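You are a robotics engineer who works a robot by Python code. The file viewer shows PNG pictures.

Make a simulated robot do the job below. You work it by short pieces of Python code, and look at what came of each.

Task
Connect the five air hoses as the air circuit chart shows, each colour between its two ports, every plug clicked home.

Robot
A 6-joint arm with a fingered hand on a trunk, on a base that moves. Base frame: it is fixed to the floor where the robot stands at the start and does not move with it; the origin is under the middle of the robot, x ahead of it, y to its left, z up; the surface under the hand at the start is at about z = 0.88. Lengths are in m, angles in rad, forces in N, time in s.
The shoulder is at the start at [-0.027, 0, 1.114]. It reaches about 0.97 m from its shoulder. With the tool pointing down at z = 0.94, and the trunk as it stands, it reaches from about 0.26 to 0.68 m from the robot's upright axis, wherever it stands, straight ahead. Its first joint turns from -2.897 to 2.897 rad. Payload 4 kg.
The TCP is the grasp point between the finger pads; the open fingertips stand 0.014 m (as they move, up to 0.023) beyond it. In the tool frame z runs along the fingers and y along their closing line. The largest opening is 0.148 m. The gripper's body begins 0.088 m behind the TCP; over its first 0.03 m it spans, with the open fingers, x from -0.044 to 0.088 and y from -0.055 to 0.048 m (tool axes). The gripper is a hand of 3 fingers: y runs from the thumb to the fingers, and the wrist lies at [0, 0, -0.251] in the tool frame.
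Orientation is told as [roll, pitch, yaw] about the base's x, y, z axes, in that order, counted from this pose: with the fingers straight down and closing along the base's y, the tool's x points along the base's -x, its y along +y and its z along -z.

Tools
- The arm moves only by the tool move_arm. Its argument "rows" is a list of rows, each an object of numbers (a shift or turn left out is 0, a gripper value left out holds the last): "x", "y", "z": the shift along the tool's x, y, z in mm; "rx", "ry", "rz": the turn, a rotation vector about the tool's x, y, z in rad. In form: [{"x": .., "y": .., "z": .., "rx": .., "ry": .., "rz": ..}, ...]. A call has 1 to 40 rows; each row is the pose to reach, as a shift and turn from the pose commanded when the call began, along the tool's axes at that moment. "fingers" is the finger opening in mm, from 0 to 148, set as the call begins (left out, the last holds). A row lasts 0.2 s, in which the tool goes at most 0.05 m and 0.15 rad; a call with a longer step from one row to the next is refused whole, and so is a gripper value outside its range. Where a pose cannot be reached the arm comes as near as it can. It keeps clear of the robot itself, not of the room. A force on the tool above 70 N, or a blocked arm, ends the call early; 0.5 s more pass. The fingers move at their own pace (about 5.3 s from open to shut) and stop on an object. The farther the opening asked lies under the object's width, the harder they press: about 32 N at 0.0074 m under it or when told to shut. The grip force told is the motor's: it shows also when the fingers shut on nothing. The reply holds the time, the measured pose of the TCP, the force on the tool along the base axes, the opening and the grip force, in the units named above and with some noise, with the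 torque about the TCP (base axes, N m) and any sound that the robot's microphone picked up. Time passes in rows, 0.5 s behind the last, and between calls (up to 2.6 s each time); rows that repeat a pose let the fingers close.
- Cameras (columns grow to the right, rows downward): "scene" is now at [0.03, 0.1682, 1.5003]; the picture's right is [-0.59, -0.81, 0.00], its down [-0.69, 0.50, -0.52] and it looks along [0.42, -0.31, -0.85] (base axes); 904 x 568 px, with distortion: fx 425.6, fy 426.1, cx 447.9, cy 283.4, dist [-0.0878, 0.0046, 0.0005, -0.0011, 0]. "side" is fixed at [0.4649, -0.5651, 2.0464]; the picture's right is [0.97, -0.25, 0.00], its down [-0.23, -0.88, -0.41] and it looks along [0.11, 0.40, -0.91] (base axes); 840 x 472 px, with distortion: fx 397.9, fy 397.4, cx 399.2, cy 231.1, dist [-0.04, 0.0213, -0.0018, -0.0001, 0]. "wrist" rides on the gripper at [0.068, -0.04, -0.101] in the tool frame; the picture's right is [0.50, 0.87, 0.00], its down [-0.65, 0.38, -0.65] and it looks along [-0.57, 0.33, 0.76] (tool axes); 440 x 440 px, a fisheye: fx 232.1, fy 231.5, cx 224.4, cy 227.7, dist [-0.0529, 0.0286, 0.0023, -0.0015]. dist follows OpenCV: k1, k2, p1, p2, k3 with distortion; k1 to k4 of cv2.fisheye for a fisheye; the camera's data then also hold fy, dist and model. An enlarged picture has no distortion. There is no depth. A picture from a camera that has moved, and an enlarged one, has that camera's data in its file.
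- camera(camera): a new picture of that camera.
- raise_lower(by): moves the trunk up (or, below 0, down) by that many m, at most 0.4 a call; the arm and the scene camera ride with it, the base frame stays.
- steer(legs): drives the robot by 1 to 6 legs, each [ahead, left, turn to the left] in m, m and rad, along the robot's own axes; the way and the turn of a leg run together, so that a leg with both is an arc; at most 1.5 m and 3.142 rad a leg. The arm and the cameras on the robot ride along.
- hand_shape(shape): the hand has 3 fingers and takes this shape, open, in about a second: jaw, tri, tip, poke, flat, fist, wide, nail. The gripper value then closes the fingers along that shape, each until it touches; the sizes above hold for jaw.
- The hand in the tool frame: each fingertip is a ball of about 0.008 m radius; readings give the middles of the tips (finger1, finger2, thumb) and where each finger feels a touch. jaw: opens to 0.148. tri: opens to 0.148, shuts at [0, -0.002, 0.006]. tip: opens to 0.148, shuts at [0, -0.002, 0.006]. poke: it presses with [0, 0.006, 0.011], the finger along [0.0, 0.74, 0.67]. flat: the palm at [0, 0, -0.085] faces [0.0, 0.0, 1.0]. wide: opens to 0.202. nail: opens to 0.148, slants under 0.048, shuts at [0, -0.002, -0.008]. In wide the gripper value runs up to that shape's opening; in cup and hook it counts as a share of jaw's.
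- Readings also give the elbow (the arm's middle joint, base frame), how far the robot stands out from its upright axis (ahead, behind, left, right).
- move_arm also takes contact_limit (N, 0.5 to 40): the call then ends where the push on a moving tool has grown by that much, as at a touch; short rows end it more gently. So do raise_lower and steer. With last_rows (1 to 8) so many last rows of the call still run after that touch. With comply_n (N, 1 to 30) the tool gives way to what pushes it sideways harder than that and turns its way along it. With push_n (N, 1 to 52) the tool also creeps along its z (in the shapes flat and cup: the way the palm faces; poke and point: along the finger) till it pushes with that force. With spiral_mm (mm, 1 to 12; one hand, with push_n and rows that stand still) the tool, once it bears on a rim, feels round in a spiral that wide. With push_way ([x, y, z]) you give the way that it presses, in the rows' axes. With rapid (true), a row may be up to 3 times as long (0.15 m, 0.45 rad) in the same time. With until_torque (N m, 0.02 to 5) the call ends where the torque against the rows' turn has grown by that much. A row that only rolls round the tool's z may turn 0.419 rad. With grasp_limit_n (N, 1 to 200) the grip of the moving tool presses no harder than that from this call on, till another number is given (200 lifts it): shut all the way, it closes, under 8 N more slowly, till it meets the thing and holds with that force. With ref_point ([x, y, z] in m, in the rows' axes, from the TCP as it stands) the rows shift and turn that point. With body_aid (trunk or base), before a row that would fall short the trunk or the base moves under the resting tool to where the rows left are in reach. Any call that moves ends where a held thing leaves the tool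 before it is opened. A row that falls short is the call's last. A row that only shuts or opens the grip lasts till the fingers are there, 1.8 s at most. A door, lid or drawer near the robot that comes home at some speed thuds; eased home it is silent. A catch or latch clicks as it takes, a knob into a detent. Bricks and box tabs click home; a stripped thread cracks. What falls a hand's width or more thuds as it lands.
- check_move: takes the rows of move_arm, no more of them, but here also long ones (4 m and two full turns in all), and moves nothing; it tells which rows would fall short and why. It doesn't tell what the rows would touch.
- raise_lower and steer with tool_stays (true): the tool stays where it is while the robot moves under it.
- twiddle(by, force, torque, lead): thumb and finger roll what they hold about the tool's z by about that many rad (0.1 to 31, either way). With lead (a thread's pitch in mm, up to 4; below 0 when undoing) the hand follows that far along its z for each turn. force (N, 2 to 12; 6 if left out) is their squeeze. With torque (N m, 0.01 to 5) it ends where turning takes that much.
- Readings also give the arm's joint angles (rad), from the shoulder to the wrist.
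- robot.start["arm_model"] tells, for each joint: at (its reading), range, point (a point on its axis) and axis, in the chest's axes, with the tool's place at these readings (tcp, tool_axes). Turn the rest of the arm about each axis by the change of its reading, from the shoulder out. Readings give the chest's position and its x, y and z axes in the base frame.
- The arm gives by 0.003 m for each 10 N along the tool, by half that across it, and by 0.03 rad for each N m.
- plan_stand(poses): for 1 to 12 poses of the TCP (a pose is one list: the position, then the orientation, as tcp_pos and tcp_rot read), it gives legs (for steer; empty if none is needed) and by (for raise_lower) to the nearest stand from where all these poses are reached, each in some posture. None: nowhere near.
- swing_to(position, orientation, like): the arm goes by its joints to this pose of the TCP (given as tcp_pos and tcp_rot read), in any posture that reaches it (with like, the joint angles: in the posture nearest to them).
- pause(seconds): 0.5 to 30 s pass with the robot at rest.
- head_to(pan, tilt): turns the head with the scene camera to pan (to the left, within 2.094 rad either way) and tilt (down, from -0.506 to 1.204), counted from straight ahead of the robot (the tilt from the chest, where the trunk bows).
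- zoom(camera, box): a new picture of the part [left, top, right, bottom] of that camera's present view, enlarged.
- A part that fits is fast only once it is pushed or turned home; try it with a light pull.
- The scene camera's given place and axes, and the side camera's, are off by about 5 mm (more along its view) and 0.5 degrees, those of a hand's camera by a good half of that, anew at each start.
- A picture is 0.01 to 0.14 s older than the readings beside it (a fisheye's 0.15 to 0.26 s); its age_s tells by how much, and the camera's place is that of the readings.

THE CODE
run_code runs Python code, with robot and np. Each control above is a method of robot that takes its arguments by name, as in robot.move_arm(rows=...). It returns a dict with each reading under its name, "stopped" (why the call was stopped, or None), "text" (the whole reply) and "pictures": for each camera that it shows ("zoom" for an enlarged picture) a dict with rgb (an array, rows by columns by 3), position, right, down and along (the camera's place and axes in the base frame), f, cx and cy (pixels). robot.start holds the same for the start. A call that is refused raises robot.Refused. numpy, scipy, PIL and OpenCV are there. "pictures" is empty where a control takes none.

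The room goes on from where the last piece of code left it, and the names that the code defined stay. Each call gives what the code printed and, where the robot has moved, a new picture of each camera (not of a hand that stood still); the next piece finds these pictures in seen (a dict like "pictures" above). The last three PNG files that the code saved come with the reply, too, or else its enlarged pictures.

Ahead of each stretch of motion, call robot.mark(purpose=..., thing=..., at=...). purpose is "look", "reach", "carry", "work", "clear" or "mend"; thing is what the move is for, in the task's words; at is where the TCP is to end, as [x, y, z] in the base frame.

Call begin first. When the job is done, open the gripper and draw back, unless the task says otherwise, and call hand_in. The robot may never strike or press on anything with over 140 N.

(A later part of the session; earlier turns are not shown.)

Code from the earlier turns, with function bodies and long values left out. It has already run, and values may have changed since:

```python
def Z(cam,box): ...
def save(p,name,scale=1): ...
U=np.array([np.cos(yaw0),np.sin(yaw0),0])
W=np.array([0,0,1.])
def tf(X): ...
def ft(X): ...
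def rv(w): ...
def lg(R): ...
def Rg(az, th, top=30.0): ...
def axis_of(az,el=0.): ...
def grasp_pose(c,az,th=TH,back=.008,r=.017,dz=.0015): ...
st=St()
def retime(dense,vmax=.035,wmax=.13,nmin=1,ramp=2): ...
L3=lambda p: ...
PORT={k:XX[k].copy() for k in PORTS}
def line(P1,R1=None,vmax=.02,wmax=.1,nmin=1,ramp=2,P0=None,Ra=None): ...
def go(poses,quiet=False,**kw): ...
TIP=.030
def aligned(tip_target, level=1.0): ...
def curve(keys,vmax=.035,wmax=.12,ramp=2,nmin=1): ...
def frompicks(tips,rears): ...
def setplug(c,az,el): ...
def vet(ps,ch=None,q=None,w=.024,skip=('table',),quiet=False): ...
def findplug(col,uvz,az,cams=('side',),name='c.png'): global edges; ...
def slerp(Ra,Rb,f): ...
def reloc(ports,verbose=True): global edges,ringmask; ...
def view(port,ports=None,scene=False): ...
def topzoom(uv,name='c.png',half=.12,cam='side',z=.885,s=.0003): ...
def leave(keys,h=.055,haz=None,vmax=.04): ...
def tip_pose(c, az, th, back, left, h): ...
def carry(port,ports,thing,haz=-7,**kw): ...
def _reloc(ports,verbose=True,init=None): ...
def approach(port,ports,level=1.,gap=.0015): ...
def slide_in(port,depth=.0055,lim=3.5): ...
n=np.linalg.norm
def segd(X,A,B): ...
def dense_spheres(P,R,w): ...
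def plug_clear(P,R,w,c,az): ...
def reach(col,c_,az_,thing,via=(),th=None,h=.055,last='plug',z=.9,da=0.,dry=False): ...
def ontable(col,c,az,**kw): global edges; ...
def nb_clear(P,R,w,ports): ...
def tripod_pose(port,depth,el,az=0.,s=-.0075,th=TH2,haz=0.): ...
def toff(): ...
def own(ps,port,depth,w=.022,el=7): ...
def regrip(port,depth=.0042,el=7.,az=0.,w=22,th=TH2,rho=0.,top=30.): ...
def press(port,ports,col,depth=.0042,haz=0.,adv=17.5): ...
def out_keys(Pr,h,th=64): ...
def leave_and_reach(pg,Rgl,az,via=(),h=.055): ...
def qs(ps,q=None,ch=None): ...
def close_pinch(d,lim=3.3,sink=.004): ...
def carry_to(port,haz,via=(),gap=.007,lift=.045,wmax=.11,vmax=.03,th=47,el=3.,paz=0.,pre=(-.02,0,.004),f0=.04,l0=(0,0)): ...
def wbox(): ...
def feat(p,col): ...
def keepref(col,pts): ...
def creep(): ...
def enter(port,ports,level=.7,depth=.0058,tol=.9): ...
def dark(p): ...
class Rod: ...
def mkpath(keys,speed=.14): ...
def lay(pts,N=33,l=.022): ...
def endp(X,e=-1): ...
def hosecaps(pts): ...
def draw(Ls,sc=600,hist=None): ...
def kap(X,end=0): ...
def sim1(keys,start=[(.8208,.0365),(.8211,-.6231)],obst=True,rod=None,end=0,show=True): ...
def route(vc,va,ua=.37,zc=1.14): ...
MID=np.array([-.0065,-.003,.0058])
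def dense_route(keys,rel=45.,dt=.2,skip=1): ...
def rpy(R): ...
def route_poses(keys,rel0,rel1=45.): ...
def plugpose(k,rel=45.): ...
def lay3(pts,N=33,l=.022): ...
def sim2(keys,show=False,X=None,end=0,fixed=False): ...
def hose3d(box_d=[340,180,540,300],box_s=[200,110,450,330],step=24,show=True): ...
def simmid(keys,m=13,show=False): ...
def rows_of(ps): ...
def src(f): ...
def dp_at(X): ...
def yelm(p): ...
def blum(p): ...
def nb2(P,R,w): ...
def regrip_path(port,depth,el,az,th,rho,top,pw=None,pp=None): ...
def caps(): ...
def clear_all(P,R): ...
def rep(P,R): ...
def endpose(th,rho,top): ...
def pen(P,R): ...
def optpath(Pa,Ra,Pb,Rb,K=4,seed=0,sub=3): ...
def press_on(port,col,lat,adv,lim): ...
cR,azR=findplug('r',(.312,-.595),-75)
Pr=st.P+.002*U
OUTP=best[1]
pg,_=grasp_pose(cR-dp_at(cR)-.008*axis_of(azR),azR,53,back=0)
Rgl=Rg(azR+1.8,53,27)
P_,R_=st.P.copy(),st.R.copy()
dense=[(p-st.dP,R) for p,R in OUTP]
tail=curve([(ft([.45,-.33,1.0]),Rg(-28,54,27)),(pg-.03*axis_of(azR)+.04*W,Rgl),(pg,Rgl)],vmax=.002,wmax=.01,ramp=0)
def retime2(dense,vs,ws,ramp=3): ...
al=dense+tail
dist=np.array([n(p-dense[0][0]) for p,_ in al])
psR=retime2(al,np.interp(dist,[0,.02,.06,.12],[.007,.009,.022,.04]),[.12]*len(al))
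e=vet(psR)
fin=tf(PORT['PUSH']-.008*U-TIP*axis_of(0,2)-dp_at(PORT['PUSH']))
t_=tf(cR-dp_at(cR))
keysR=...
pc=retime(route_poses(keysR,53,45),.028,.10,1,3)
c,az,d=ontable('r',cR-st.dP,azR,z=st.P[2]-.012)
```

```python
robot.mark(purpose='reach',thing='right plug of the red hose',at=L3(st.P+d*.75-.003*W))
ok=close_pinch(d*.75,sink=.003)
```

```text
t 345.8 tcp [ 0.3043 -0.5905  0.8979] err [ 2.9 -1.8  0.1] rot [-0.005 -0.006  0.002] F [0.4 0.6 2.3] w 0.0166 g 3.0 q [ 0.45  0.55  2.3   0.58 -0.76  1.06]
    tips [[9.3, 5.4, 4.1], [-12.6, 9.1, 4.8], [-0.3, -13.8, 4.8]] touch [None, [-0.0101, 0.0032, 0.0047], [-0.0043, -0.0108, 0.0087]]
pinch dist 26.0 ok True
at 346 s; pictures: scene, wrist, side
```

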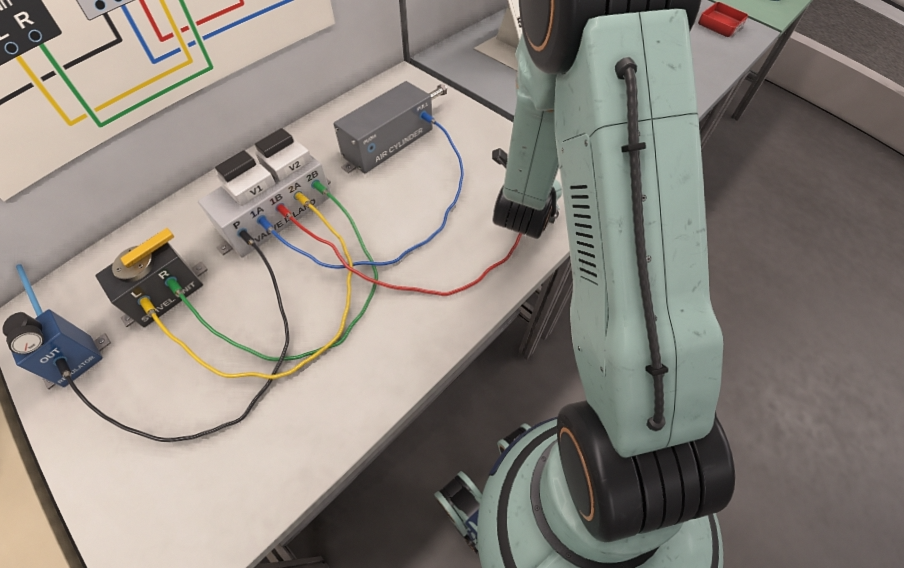

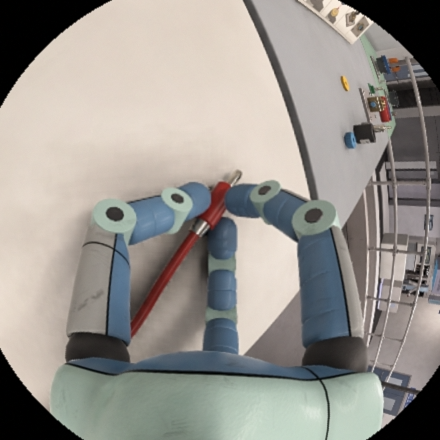

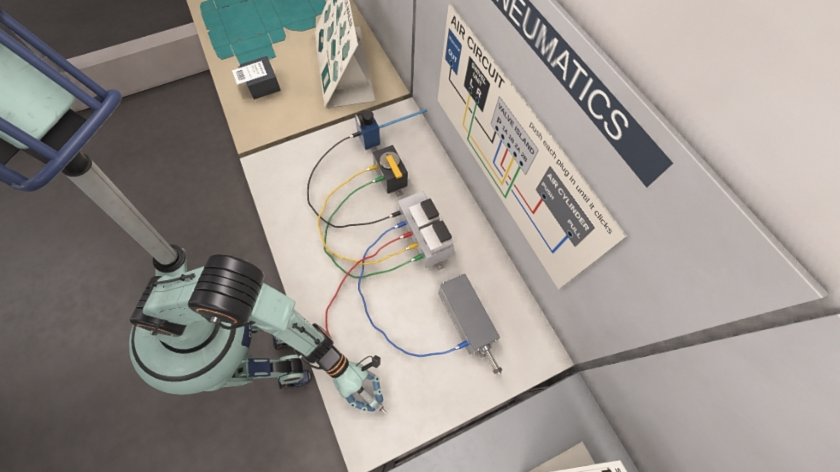

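```python
PSI=-2.5
fin=tf(PORT['PUSH']-.008*U-TIP*axis_of(0,1)-dp_at(PORT['PUSH']))
keysR=[(.3048,-.5953,.889,-70,0),(.311,-.591,.93,-66,3),(.47,-.51,.98,-20,4),(.543,-.42,.962,-3,2),tuple(fin)+(0,1)]
ps=retime(route_poses(keysR,53,43),.026,.09,1,3); ps=ps+[ps[-1]]*2; e=vet(ps,w=.012)
if e[0]<1e-3 and e[1]<.45:
    robot.mark(purpose='carry',thing='right plug of the red hose to port PUSH',at=L3(ps[-1][0]))
    r=go(ps); a=axis_of(0,1); st.at=st.R.T@a; st.ct=MID+st.R.T@(.0085*a-.002*W); st.dP=dp_at(PORT['PUSH'])
    view('PUSH',['PUSH'] if not r['stopped'] else None)
```

```text
rows 22 ik err 0.0000 max dq 0.20 qmin [ 0.3   0.31  1.88 -1.35 -0.75  1.01] qmax [ 0.51  0.52  2.34  0.58 -0.32  2.09] {'cyl': (27, 'f1dip', 19), 'table': (14, 'f2pip', 0)}
t 350.3 tcp [ 0.5491 -0.4089  0.9476] err [ 3.9 -0.4  0.2] rot [-0.006 -0.003  0.002] F [-1.2 -0.1 -0.5] w 0.0153 g 3.3 q [ 0.3   0.52  1.87 -1.33 -0.39  2.05]
    tips [[9.3, 5.4, 4.1], [-13.8, 7.4, 5.5], [-0.3, -13.8, 4.8]] touch [[0.0073, 0.0039, 0.013], [-0.0101, 0.0026, 0.0063], [-0.0034, -0.0095, 0.0061]]
    !! mean force: [0.36, 0.29, -0.21]
reloc [ 6.42 -0.31 -1.33] r 9.4 [108] good 108
model px: w tip [501. 251.] rear [166. 609.]  d tip [1321.  297.] rear [927. 477.]
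predicted tip - port [-7.   0.5  0.5] azel 0.0 1.0
at 351 s; pictures: scene, wrist, side, a.png
```

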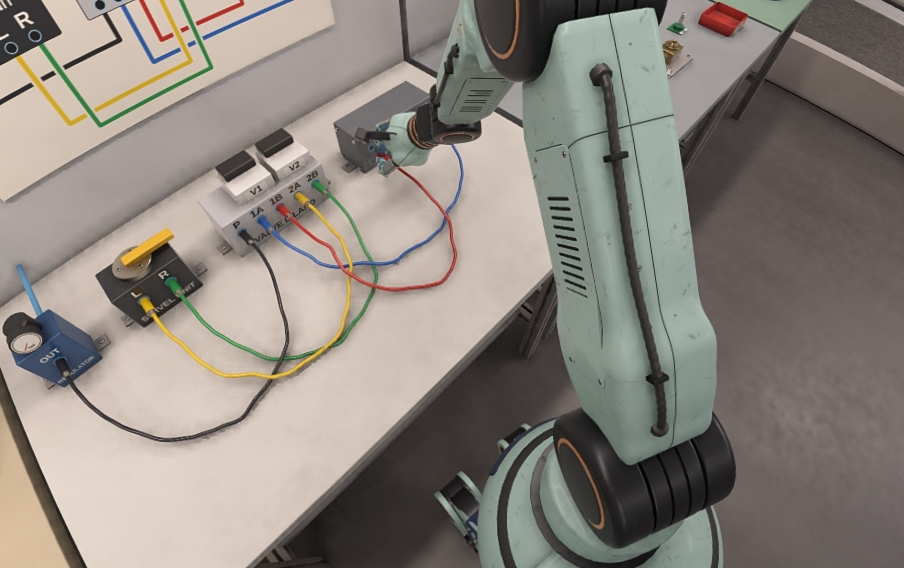

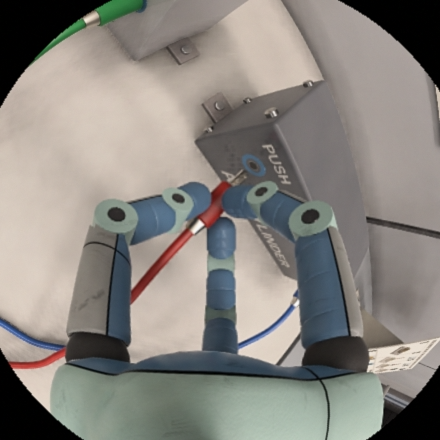

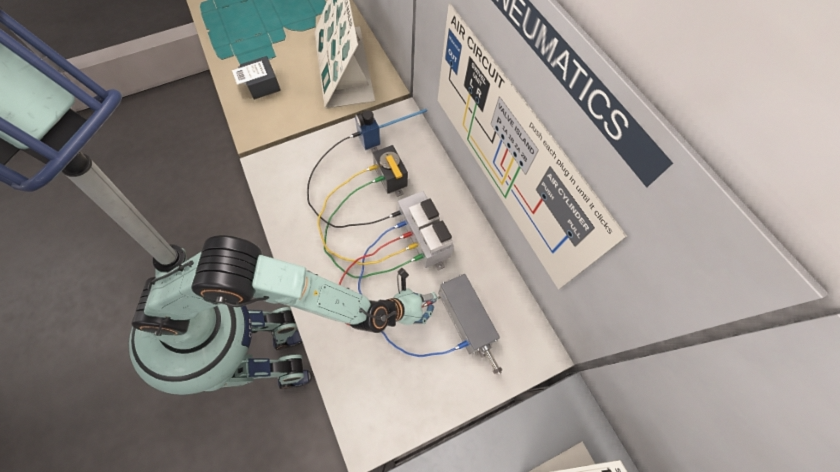

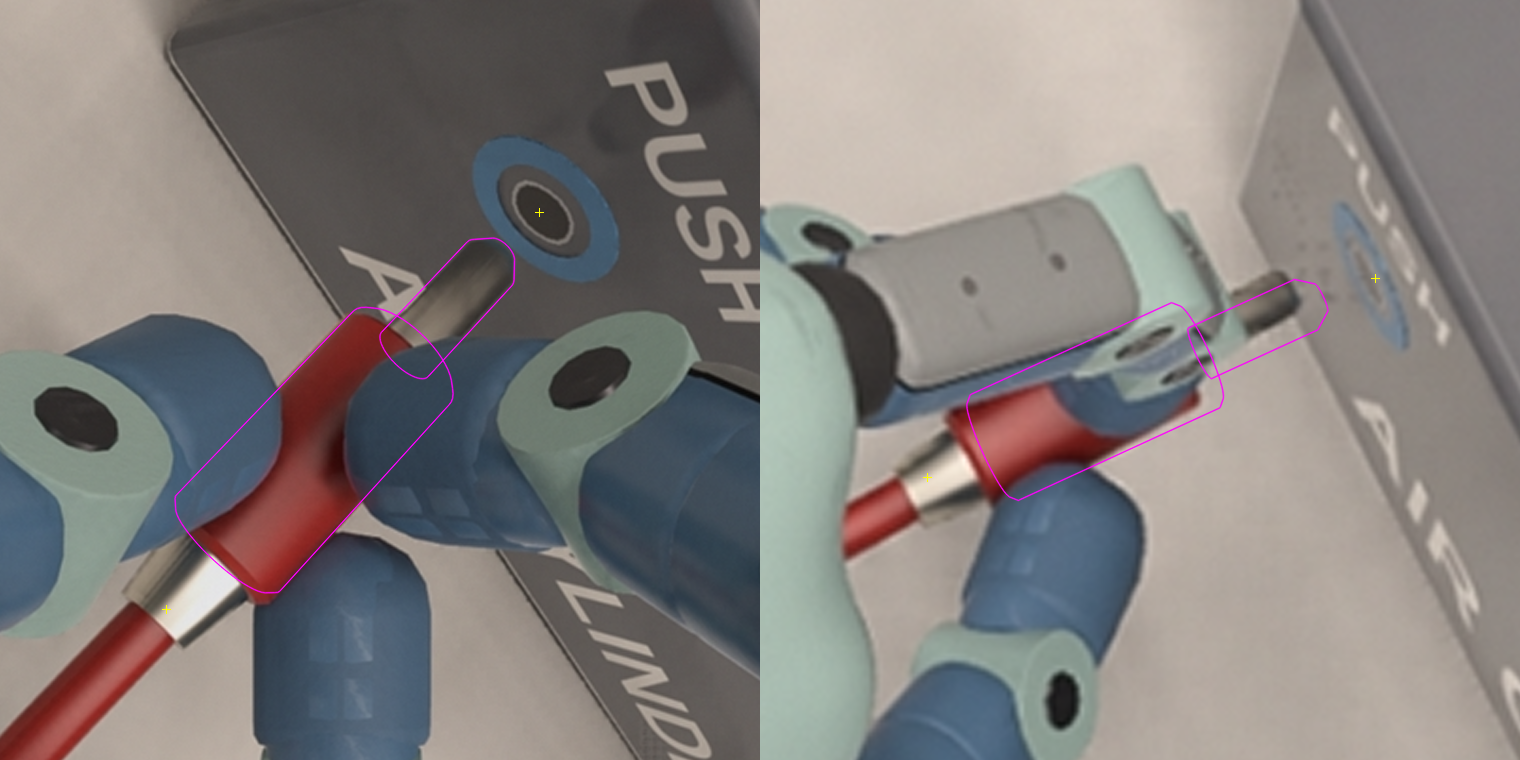

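```python
OFF=ft([.0038,-.0019,-.0023])
keepref('r',[(360,316),(205,535)])
g=frompicks(dict(w=(501,252),d=(1297,287)),dict(w=(154,619),d=(910,499))); setplug(*g)
enter('PUSH',['PUSH'],level=1.,depth=.0064,tol=1.3)
```

```text
picks: len 51.7 [0.19 0.19] [0.82 0.82] azel [2.9 7.2] tip [ 0.5864 -0.4075  0.9391]
creep mm front [0. 0.] rear [0. 0.] tip [0. 0.]
t 352.4 tcp [ 0.5561 -0.4093  0.948 ] err [ 2.2 -0.4  0.1] rot [-0.006 -0.     0.   ] F [-0.4 -0.3 -1.2] w 0.0153 g 2.7 q [ 0.26  0.53  1.76 -1.93 -0.29  2.71]
    tips [[9.3, 5.4, 4.1], [-13.8, 7.4, 5.5], [-0.3, -13.8, 4.8]] touch [None, [-0.0108, 0.0015, 0.0062], [-0.0043, -0.0093, 0.007]]
creep mm front [0. 0.] rear [0. 0.] tip [0. 0.]
reloc [ 5.42 -0.71 -1.45] r 9.36 [74] good 74
t 353.9 tcp [ 0.564  -0.4083  0.9461] err [0. 0. 0.] rot [0. 0. 0.] F [-0.2  0.2  0. ] w 0.0103 g 0.0 q [ 0.25  0.54  1.74 -1.96 -0.29  2.76]
    tips [[11.1, 7.6, 5.8], [-11.9, 6.6, 6.3], [-0.2, -13.3, 5.7]] touch None
    !! stopped in row 5: the held thing left the tool; the commanded pose is now the measured one
reloc [ 7.38 -0.67 -0.54] r 9.31 [27] good 21
model px: w tip [510. 242.] rear [158. 614.]  d tip [1320.  298.] rear [928. 476.]
predicted tip - port [ 9.   0.1 -1. ] azel 0.0 0.0
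at 354 s; pictures: scene, wrist, side, a.png
```

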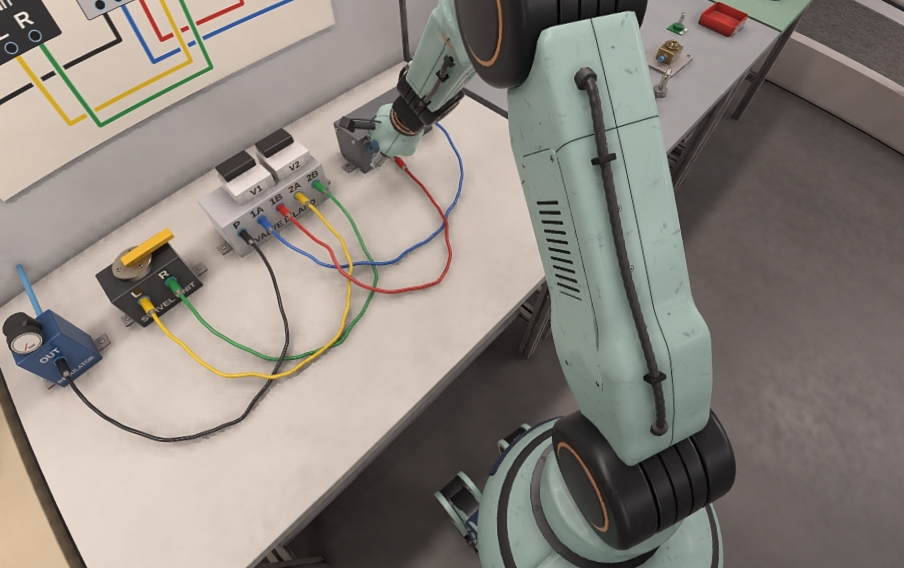

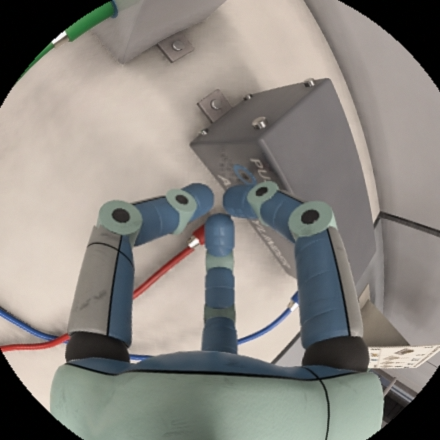

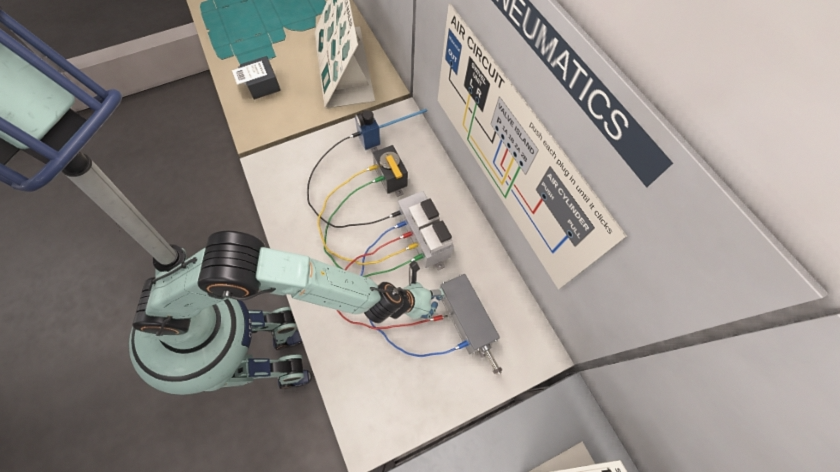

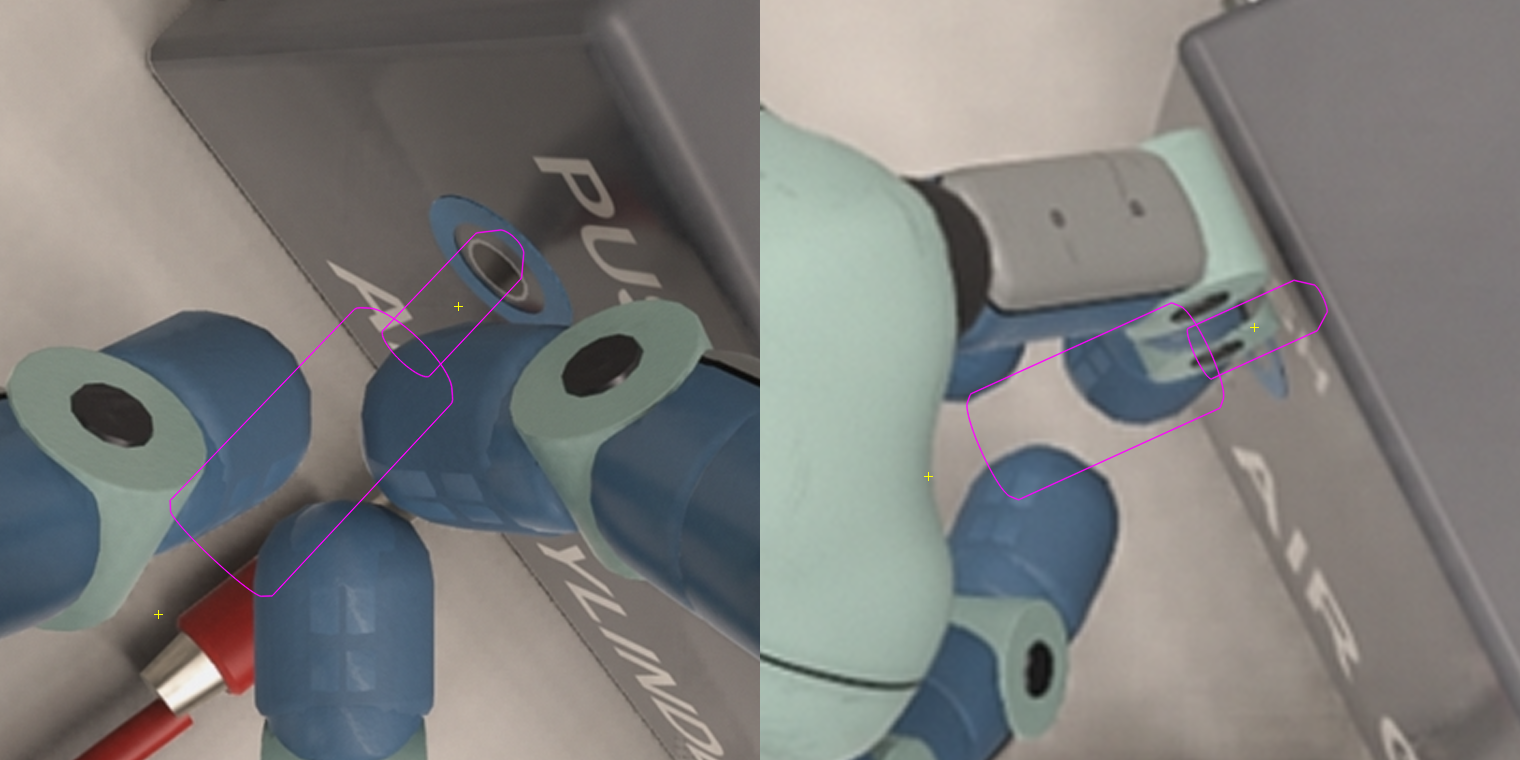

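```python
OFF=np.zeros(3); st.dP=dp_at(PORT['PUSH']); reloc(['PUSH']); print(tf(dp_at(PORT['PUSH']))*1e3)
view('PUSH')
cR,azR=findplug('r',(.56,-.46),-10,cams=('side','scene'))
save(np.asarray(Z('side',[320,240,500,380])['rgb']),'b.png')
```

```text
reloc [0.67 0.58 0.83] r 9.38 [86] good 84
[2.4472 1.6    1.    ]
model px: w tip [510. 242.] rear [158. 614.]  d tip [1321.  298.] rear [928. 476.]
predicted tip - port [2.3 1.4 0.4] azel 0.0 0.0
found r [ 0.5608 -0.4512  0.8881] -11.7 [72, 92] 0.17
at 354 s; pictures: a.png, c.png, b.png
```

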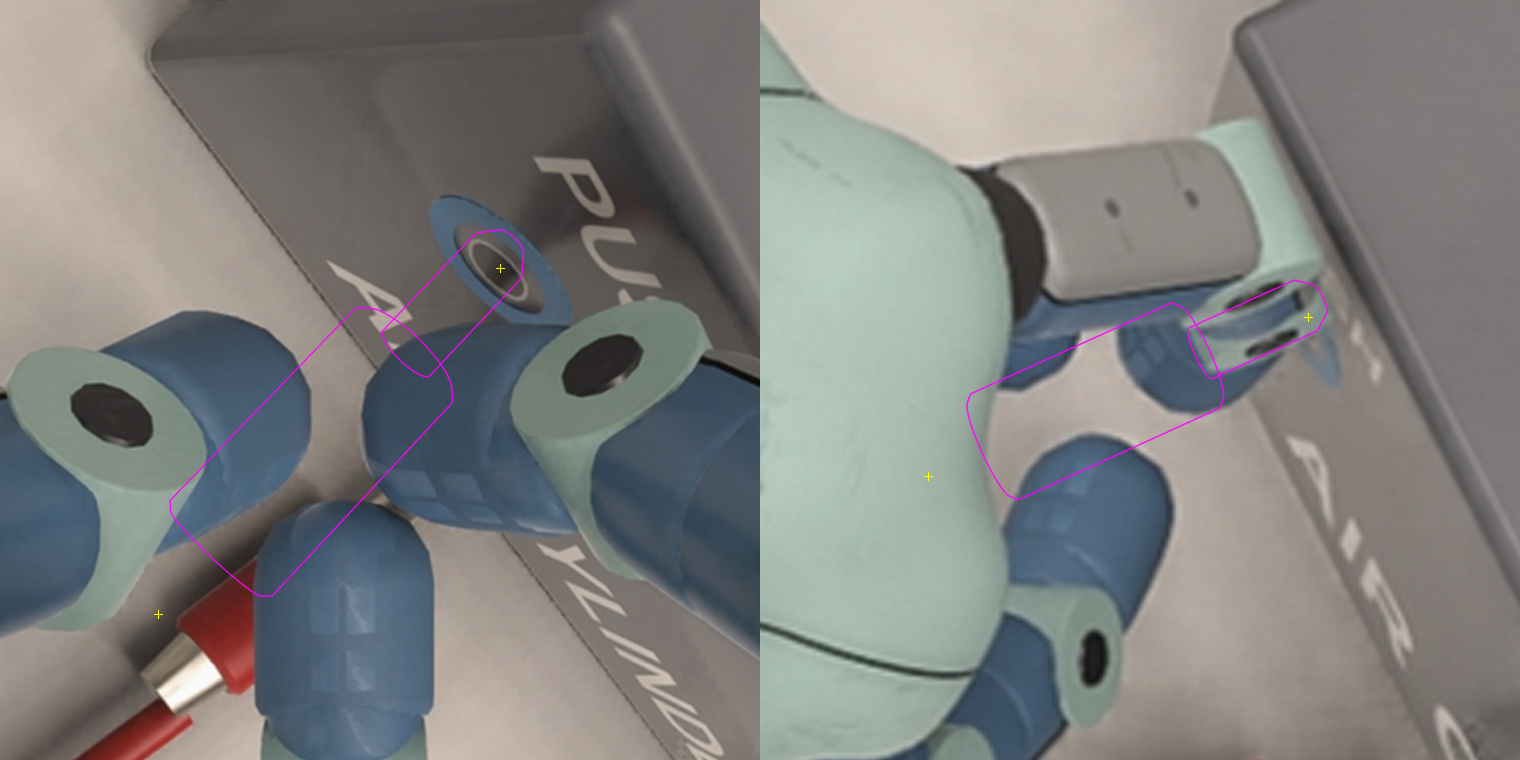

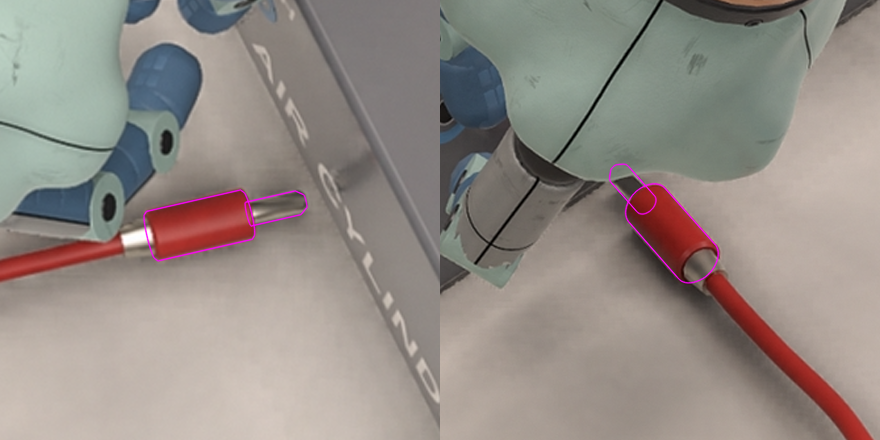

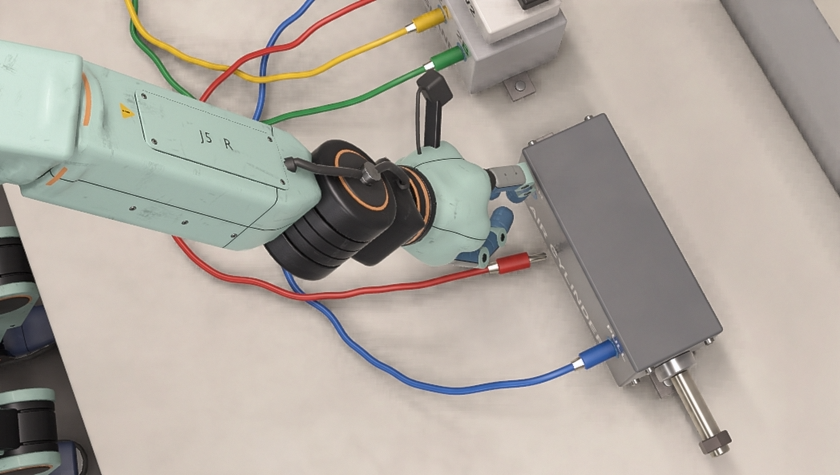

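```python
OFF=ft([-.0018,-.001,-.0002])
pg,_=grasp_pose(cR-dp_at(cR)-.009*axis_of(azR),azR,53,back=0); pg[2]=.900; Rgl=Rg(azR+1.8,53,27)
ps=curve([(st.P+ft([-.018,-.018,-.004]),slerp(st.R,Rgl,.5)),(pg-.010*axis_of(azR)+.02*W,Rgl),(pg,Rgl)],vmax=.015,wmax=.06,ramp=2); e=vet(ps)
if e[0]<1e-3 and e[1]<.45:
    robot.mark(purpose='mend',thing='right plug of the red hose, fallen on the table',at=L3(pg))
    r=go(ps,fingers=24,grasp_limit_n=5); st.dP=dp_at(cR)
```

```text
rows 9 ik err 0.0000 max dq 0.35 qmin [ 0.26  0.52  1.77 -1.85 -0.55  1.42] qmax [ 0.32  0.66  1.95 -0.55 -0.27  2.64] {'cyl': (4, 'f1dip', 0), 'table': (10, 'f2pip', 8)}
t 356.1 tcp [ 0.551  -0.4502  0.9023] err [-0.3 -0.2  2.3] rot [ 0.001 -0.003 -0.002] F [-1.1  0.7  1.8] w 0.0235 g 0.0 q [ 0.32  0.66  1.92 -0.55 -0.55  1.43]
    tips [[17.2, 10.3, 6.7], [-17.4, 10.0, 6.0], [-0.4, -19.2, 5.4]] touch [None, [-0.0251, 0.0093, 0.011], None]
at 356 s; pictures: scene, wrist, side
```

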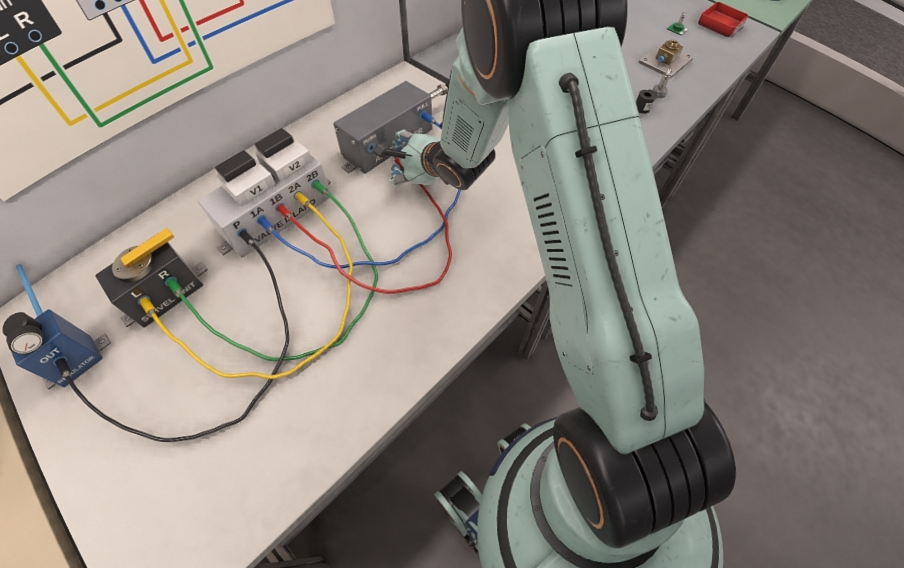

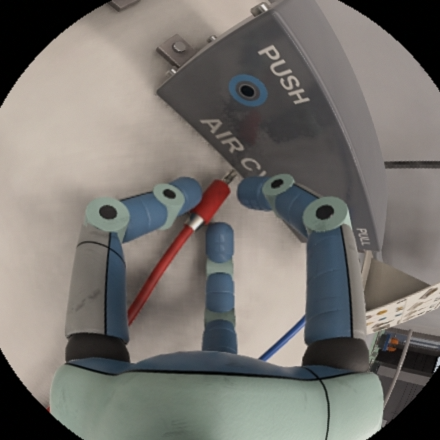

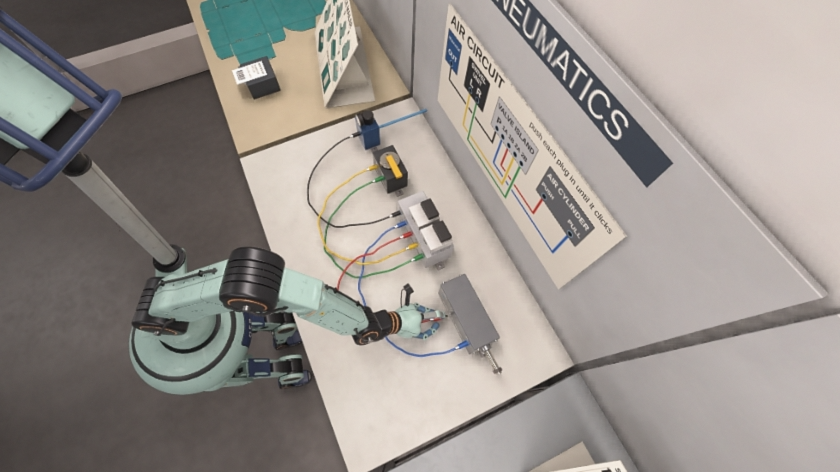

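```python
c,az,d=ontable('r',cR-st.dP,azR,z=st.P[2]-.012)
```

```text
on table [ 0.5581 -0.4488  0.888 ] -11.7 [76] 0.13 hand should go: along -1.1 left 2.6
at 356 s; pictures: c.png
```

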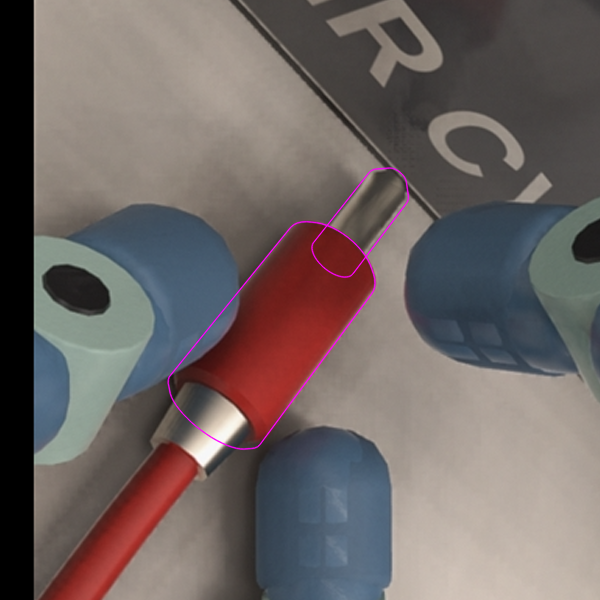

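```python
dd=d*.8-.002*axis_of(az)
robot.mark(purpose='mend',thing='right plug of the red hose: pinch it again',at=L3(st.P+dd-.004*W))
ok=close_pinch(dd,sink=.004)
save(np.asarray(Z('wrist',[165,135,285,255])['rgb']),'a.png')
```

```text
t 357.1 tcp [ 0.5486 -0.4461  0.8983] err [-0.2  1.3  2.3] rot [ 0.002 -0.005 -0.001] F [-0.6  1.   3. ] w 0.0143 g 3.7 q [ 0.31  0.66  1.93 -0.53 -0.56  1.41]
    tips [[10.6, 5.7, 4.1], [-11.9, 9.3, 5.9], [-0.2, -13.8, 4.8]] touch [None, [-0.0104, 0.003, 0.0063], [-0.0042, -0.012, 0.0097]]
pinch dist 25.9 ok True
at 357 s; pictures: scene, wrist, side, a.png
```

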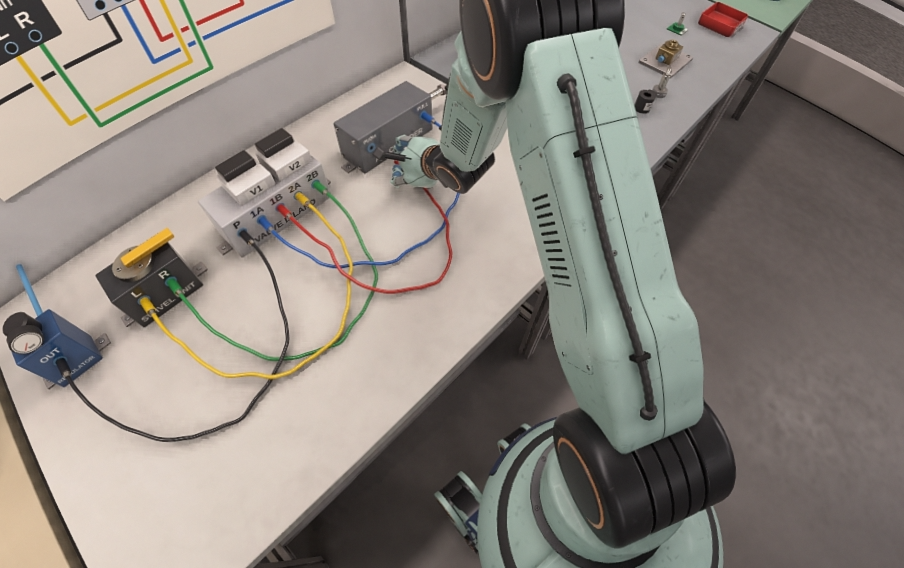

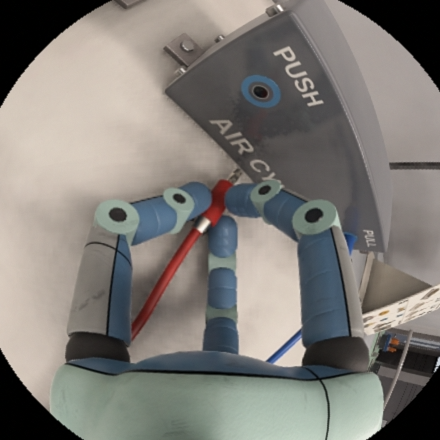

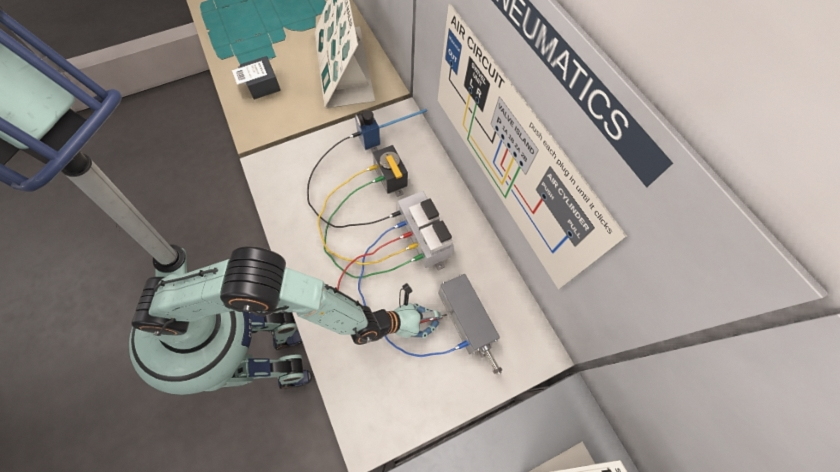

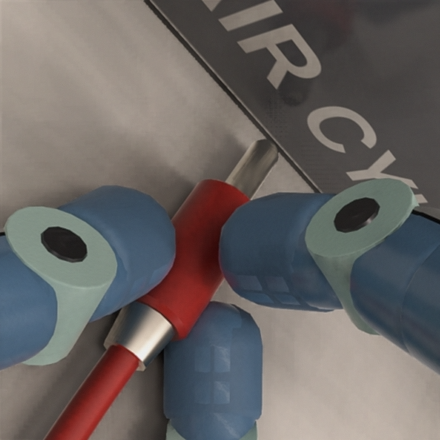

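```python
PSI=0.
fin=tf(PORT['PUSH']-.006*U-TIP*axis_of(0,1)-dp_at(PORT['PUSH'])); print(fin)
keysR=[(.5581,-.4488,.888,-11,0),(.556,-.443,.915,-8,2),(.557,-.42,.932,-2,1),tuple(fin)+(0,1)]
p_,T_=mkpath(keysR); dense=[]
for t in np.linspace(0,T_,60):
    c_,a_=p_(t); dense.append(plugpose(np.r_[c_,np.degrees(np.arctan2(a_[1],a_[0])),np.degrees(np.arcsin(a_[2]))],53+(40.5-53)*min(1,t/T_*1.15)))
e0=st.P-dense[0][0]; E0=lg(dense[0][1].T@st.R); dense=[(P+e0*f,R@rv(E0*f)) for (P,R),f in zip(dense,np.linspace(1,0,60))]
ps=retime(dense,.014,.05,1,2); ps=ps+[ps[-1]]*2; e=vet(ps,w=.012)
if e[0]<1e-3 and e[1]<.45:
    robot.mark(purpose='carry',thing='right plug of the red hose to port PUSH',at=L3(ps[-1][0]))
    r=go(ps); a=axis_of(0,1); st.at=st.R.T@a; st.ct=MID+st.R.T@(.0085*a-.002*W); st.dP=dp_at(PORT['PUSH'])
    view('PUSH',['PUSH'] if not r['stopped'] else None)
```

```text
[ 0.5594 -0.4102  0.9339]
rows 11 ik err 0.0000 max dq 0.19 qmin [ 0.28  0.52  1.84 -1.47 -0.55  1.42] qmax [ 0.32  0.65  1.93 -0.55 -0.32  2.24] {'cyl': (19, 'f1dip', 8), 'table': (10, 'f2pip', 0)}
t 359.4 tcp [ 0.5526 -0.4111  0.9455] err [ 0.2 -1.2  0.7] rot [-0.003 -0.    -0.002] F [-0.2  0.3 -0.2] w 0.014 g 3.3 q [ 0.28  0.52  1.83 -1.48 -0.32  2.25]
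    tips [[10.6, 5.7, 4.1], [-11.0, 8.4, 5.6], [-0.1, -15.0, 6.4]] touch [None, [-0.0099, 0.0018, 0.0072], [-0.0038, -0.0092, 0.0069]]
    !! mean force: [0.24, -0.22, -0.58]
reloc [ 1.36 -0.51  1.9 ] r 9.41 [103] good 103
model px: w tip [503. 244.] rear [167. 616.]  d tip [1321.  297.] rear [927. 478.]
predicted tip - port [-5.3 -1.1  1.1] azel -0.0 1.0
at 359 s; pictures: scene, wrist, side, a.png
```

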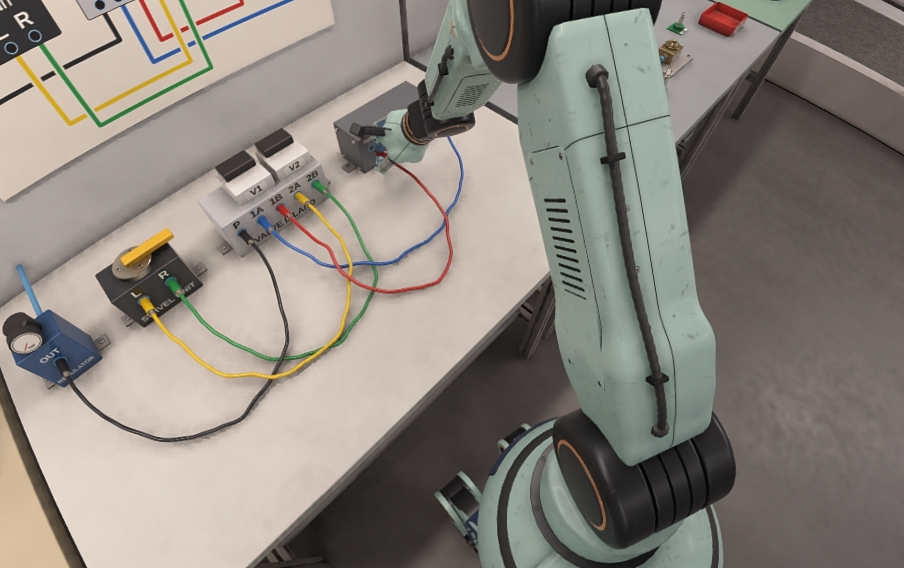

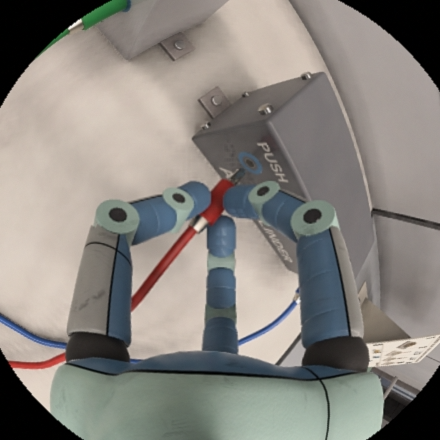

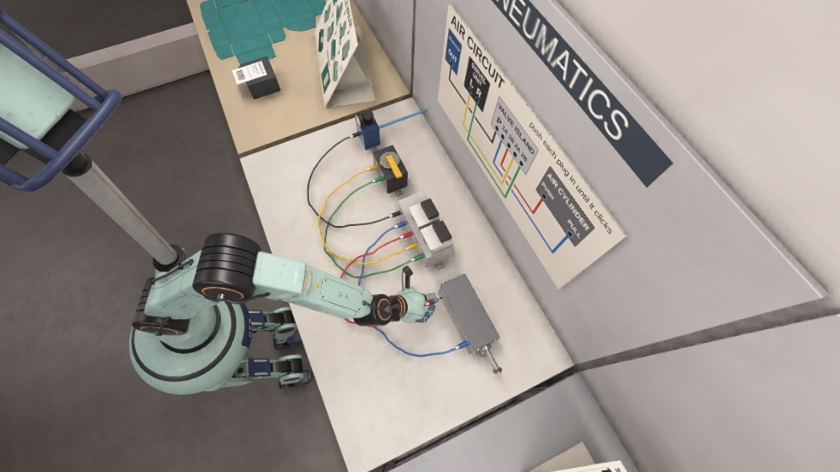

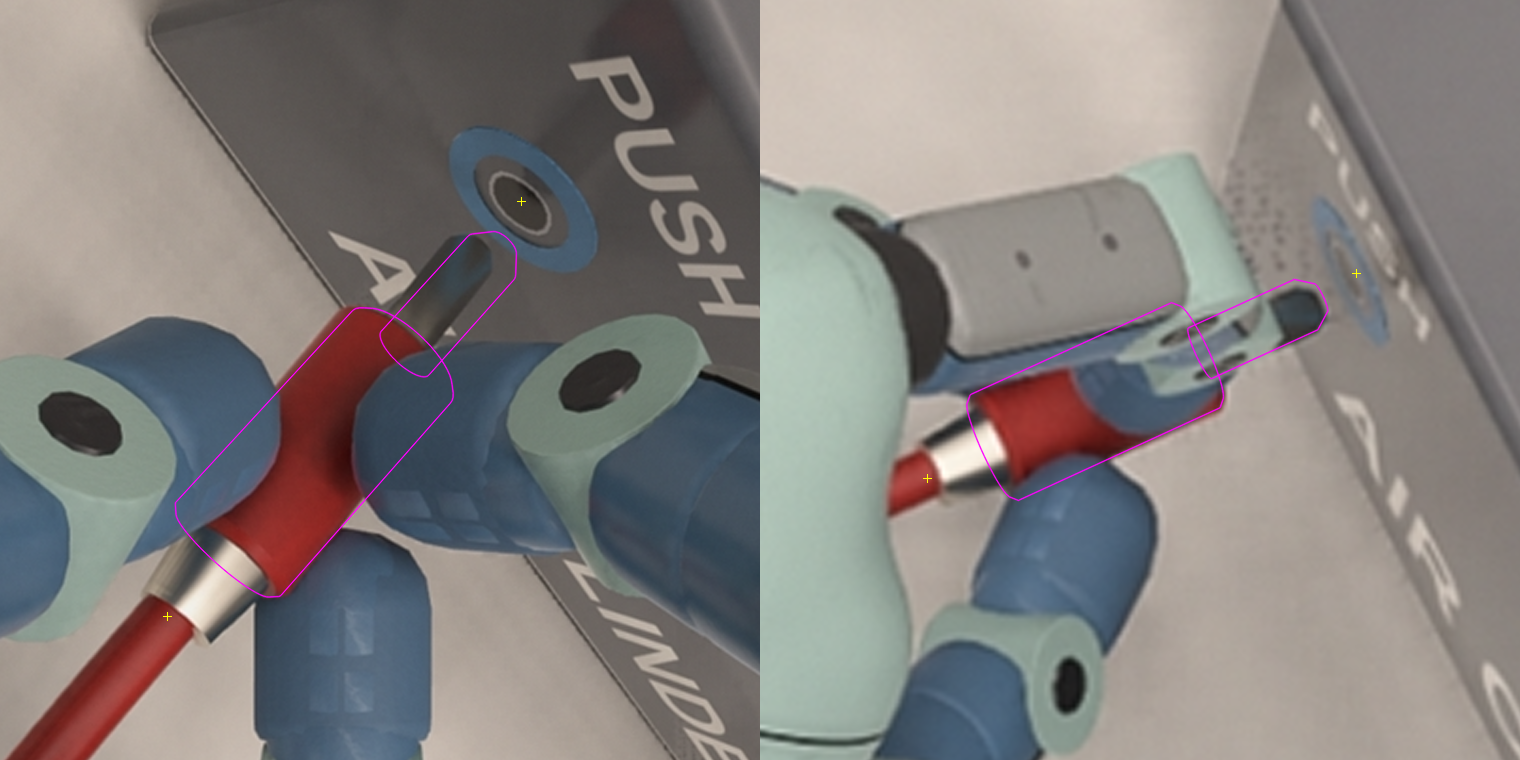

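```python
keepref('r',[(352,312),(222,535)])
g=frompicks(dict(w=(478,243),d=(1324,303)),dict(w=(177,616),d=(936,468))); setplug(*g)
if creep()<1.3:
    P1,R1=aligned(PORT['PUSH']-.0018*U,level=1.); P1=P1-st.dP
    robot.mark(purpose='work',thing='set the plug into port PUSH',at=L3(P1+.007*U))
    r=go(line(P1,R1,vmax=.004,wmax=.05,ramp=1)); creep()
view('PUSH',['PUSH'],scene=True)
```

```text
picks: len 52.1 [0.33 0.33] [0.36 0.36] azel [-0.3 -6. ] tip [ 0.5914 -0.4108  0.9318]
creep mm front [0. 0.] rear [0. 0.] tip [0. 0.]
t 360.6 tcp [ 0.555  -0.4093  0.9453] err [ 1.1 -0.3  1.1] rot [ 0.001 -0.003  0.002] F [-1.2  0.7 -0.2] w 0.014 g 3.2 q [ 0.3   0.54  1.89 -1.09 -0.43  1.85]
    tips [[10.6, 5.7, 4.1], [-11.0, 8.4, 5.6], [-0.1, -15.0, 6.4]] touch [None, [-0.0108, 0.0024, 0.0075], [-0.0038, -0.0103, 0.0068]]
creep mm front [-0.4  0. ] rear [0. 0.] tip [-0.6  0. ]
reloc [1.4  1.17 1.06] r 9.43 [90] good 90
model px: w tip [487. 246.] rear [187. 621.]  d tip [1321.  298.] rear [928. 476.]
predicted tip - port [-1.8  1.7 -0.8] azel -0.0 0.0
at 361 s; pictures: scene, wrist, side, a.png
```

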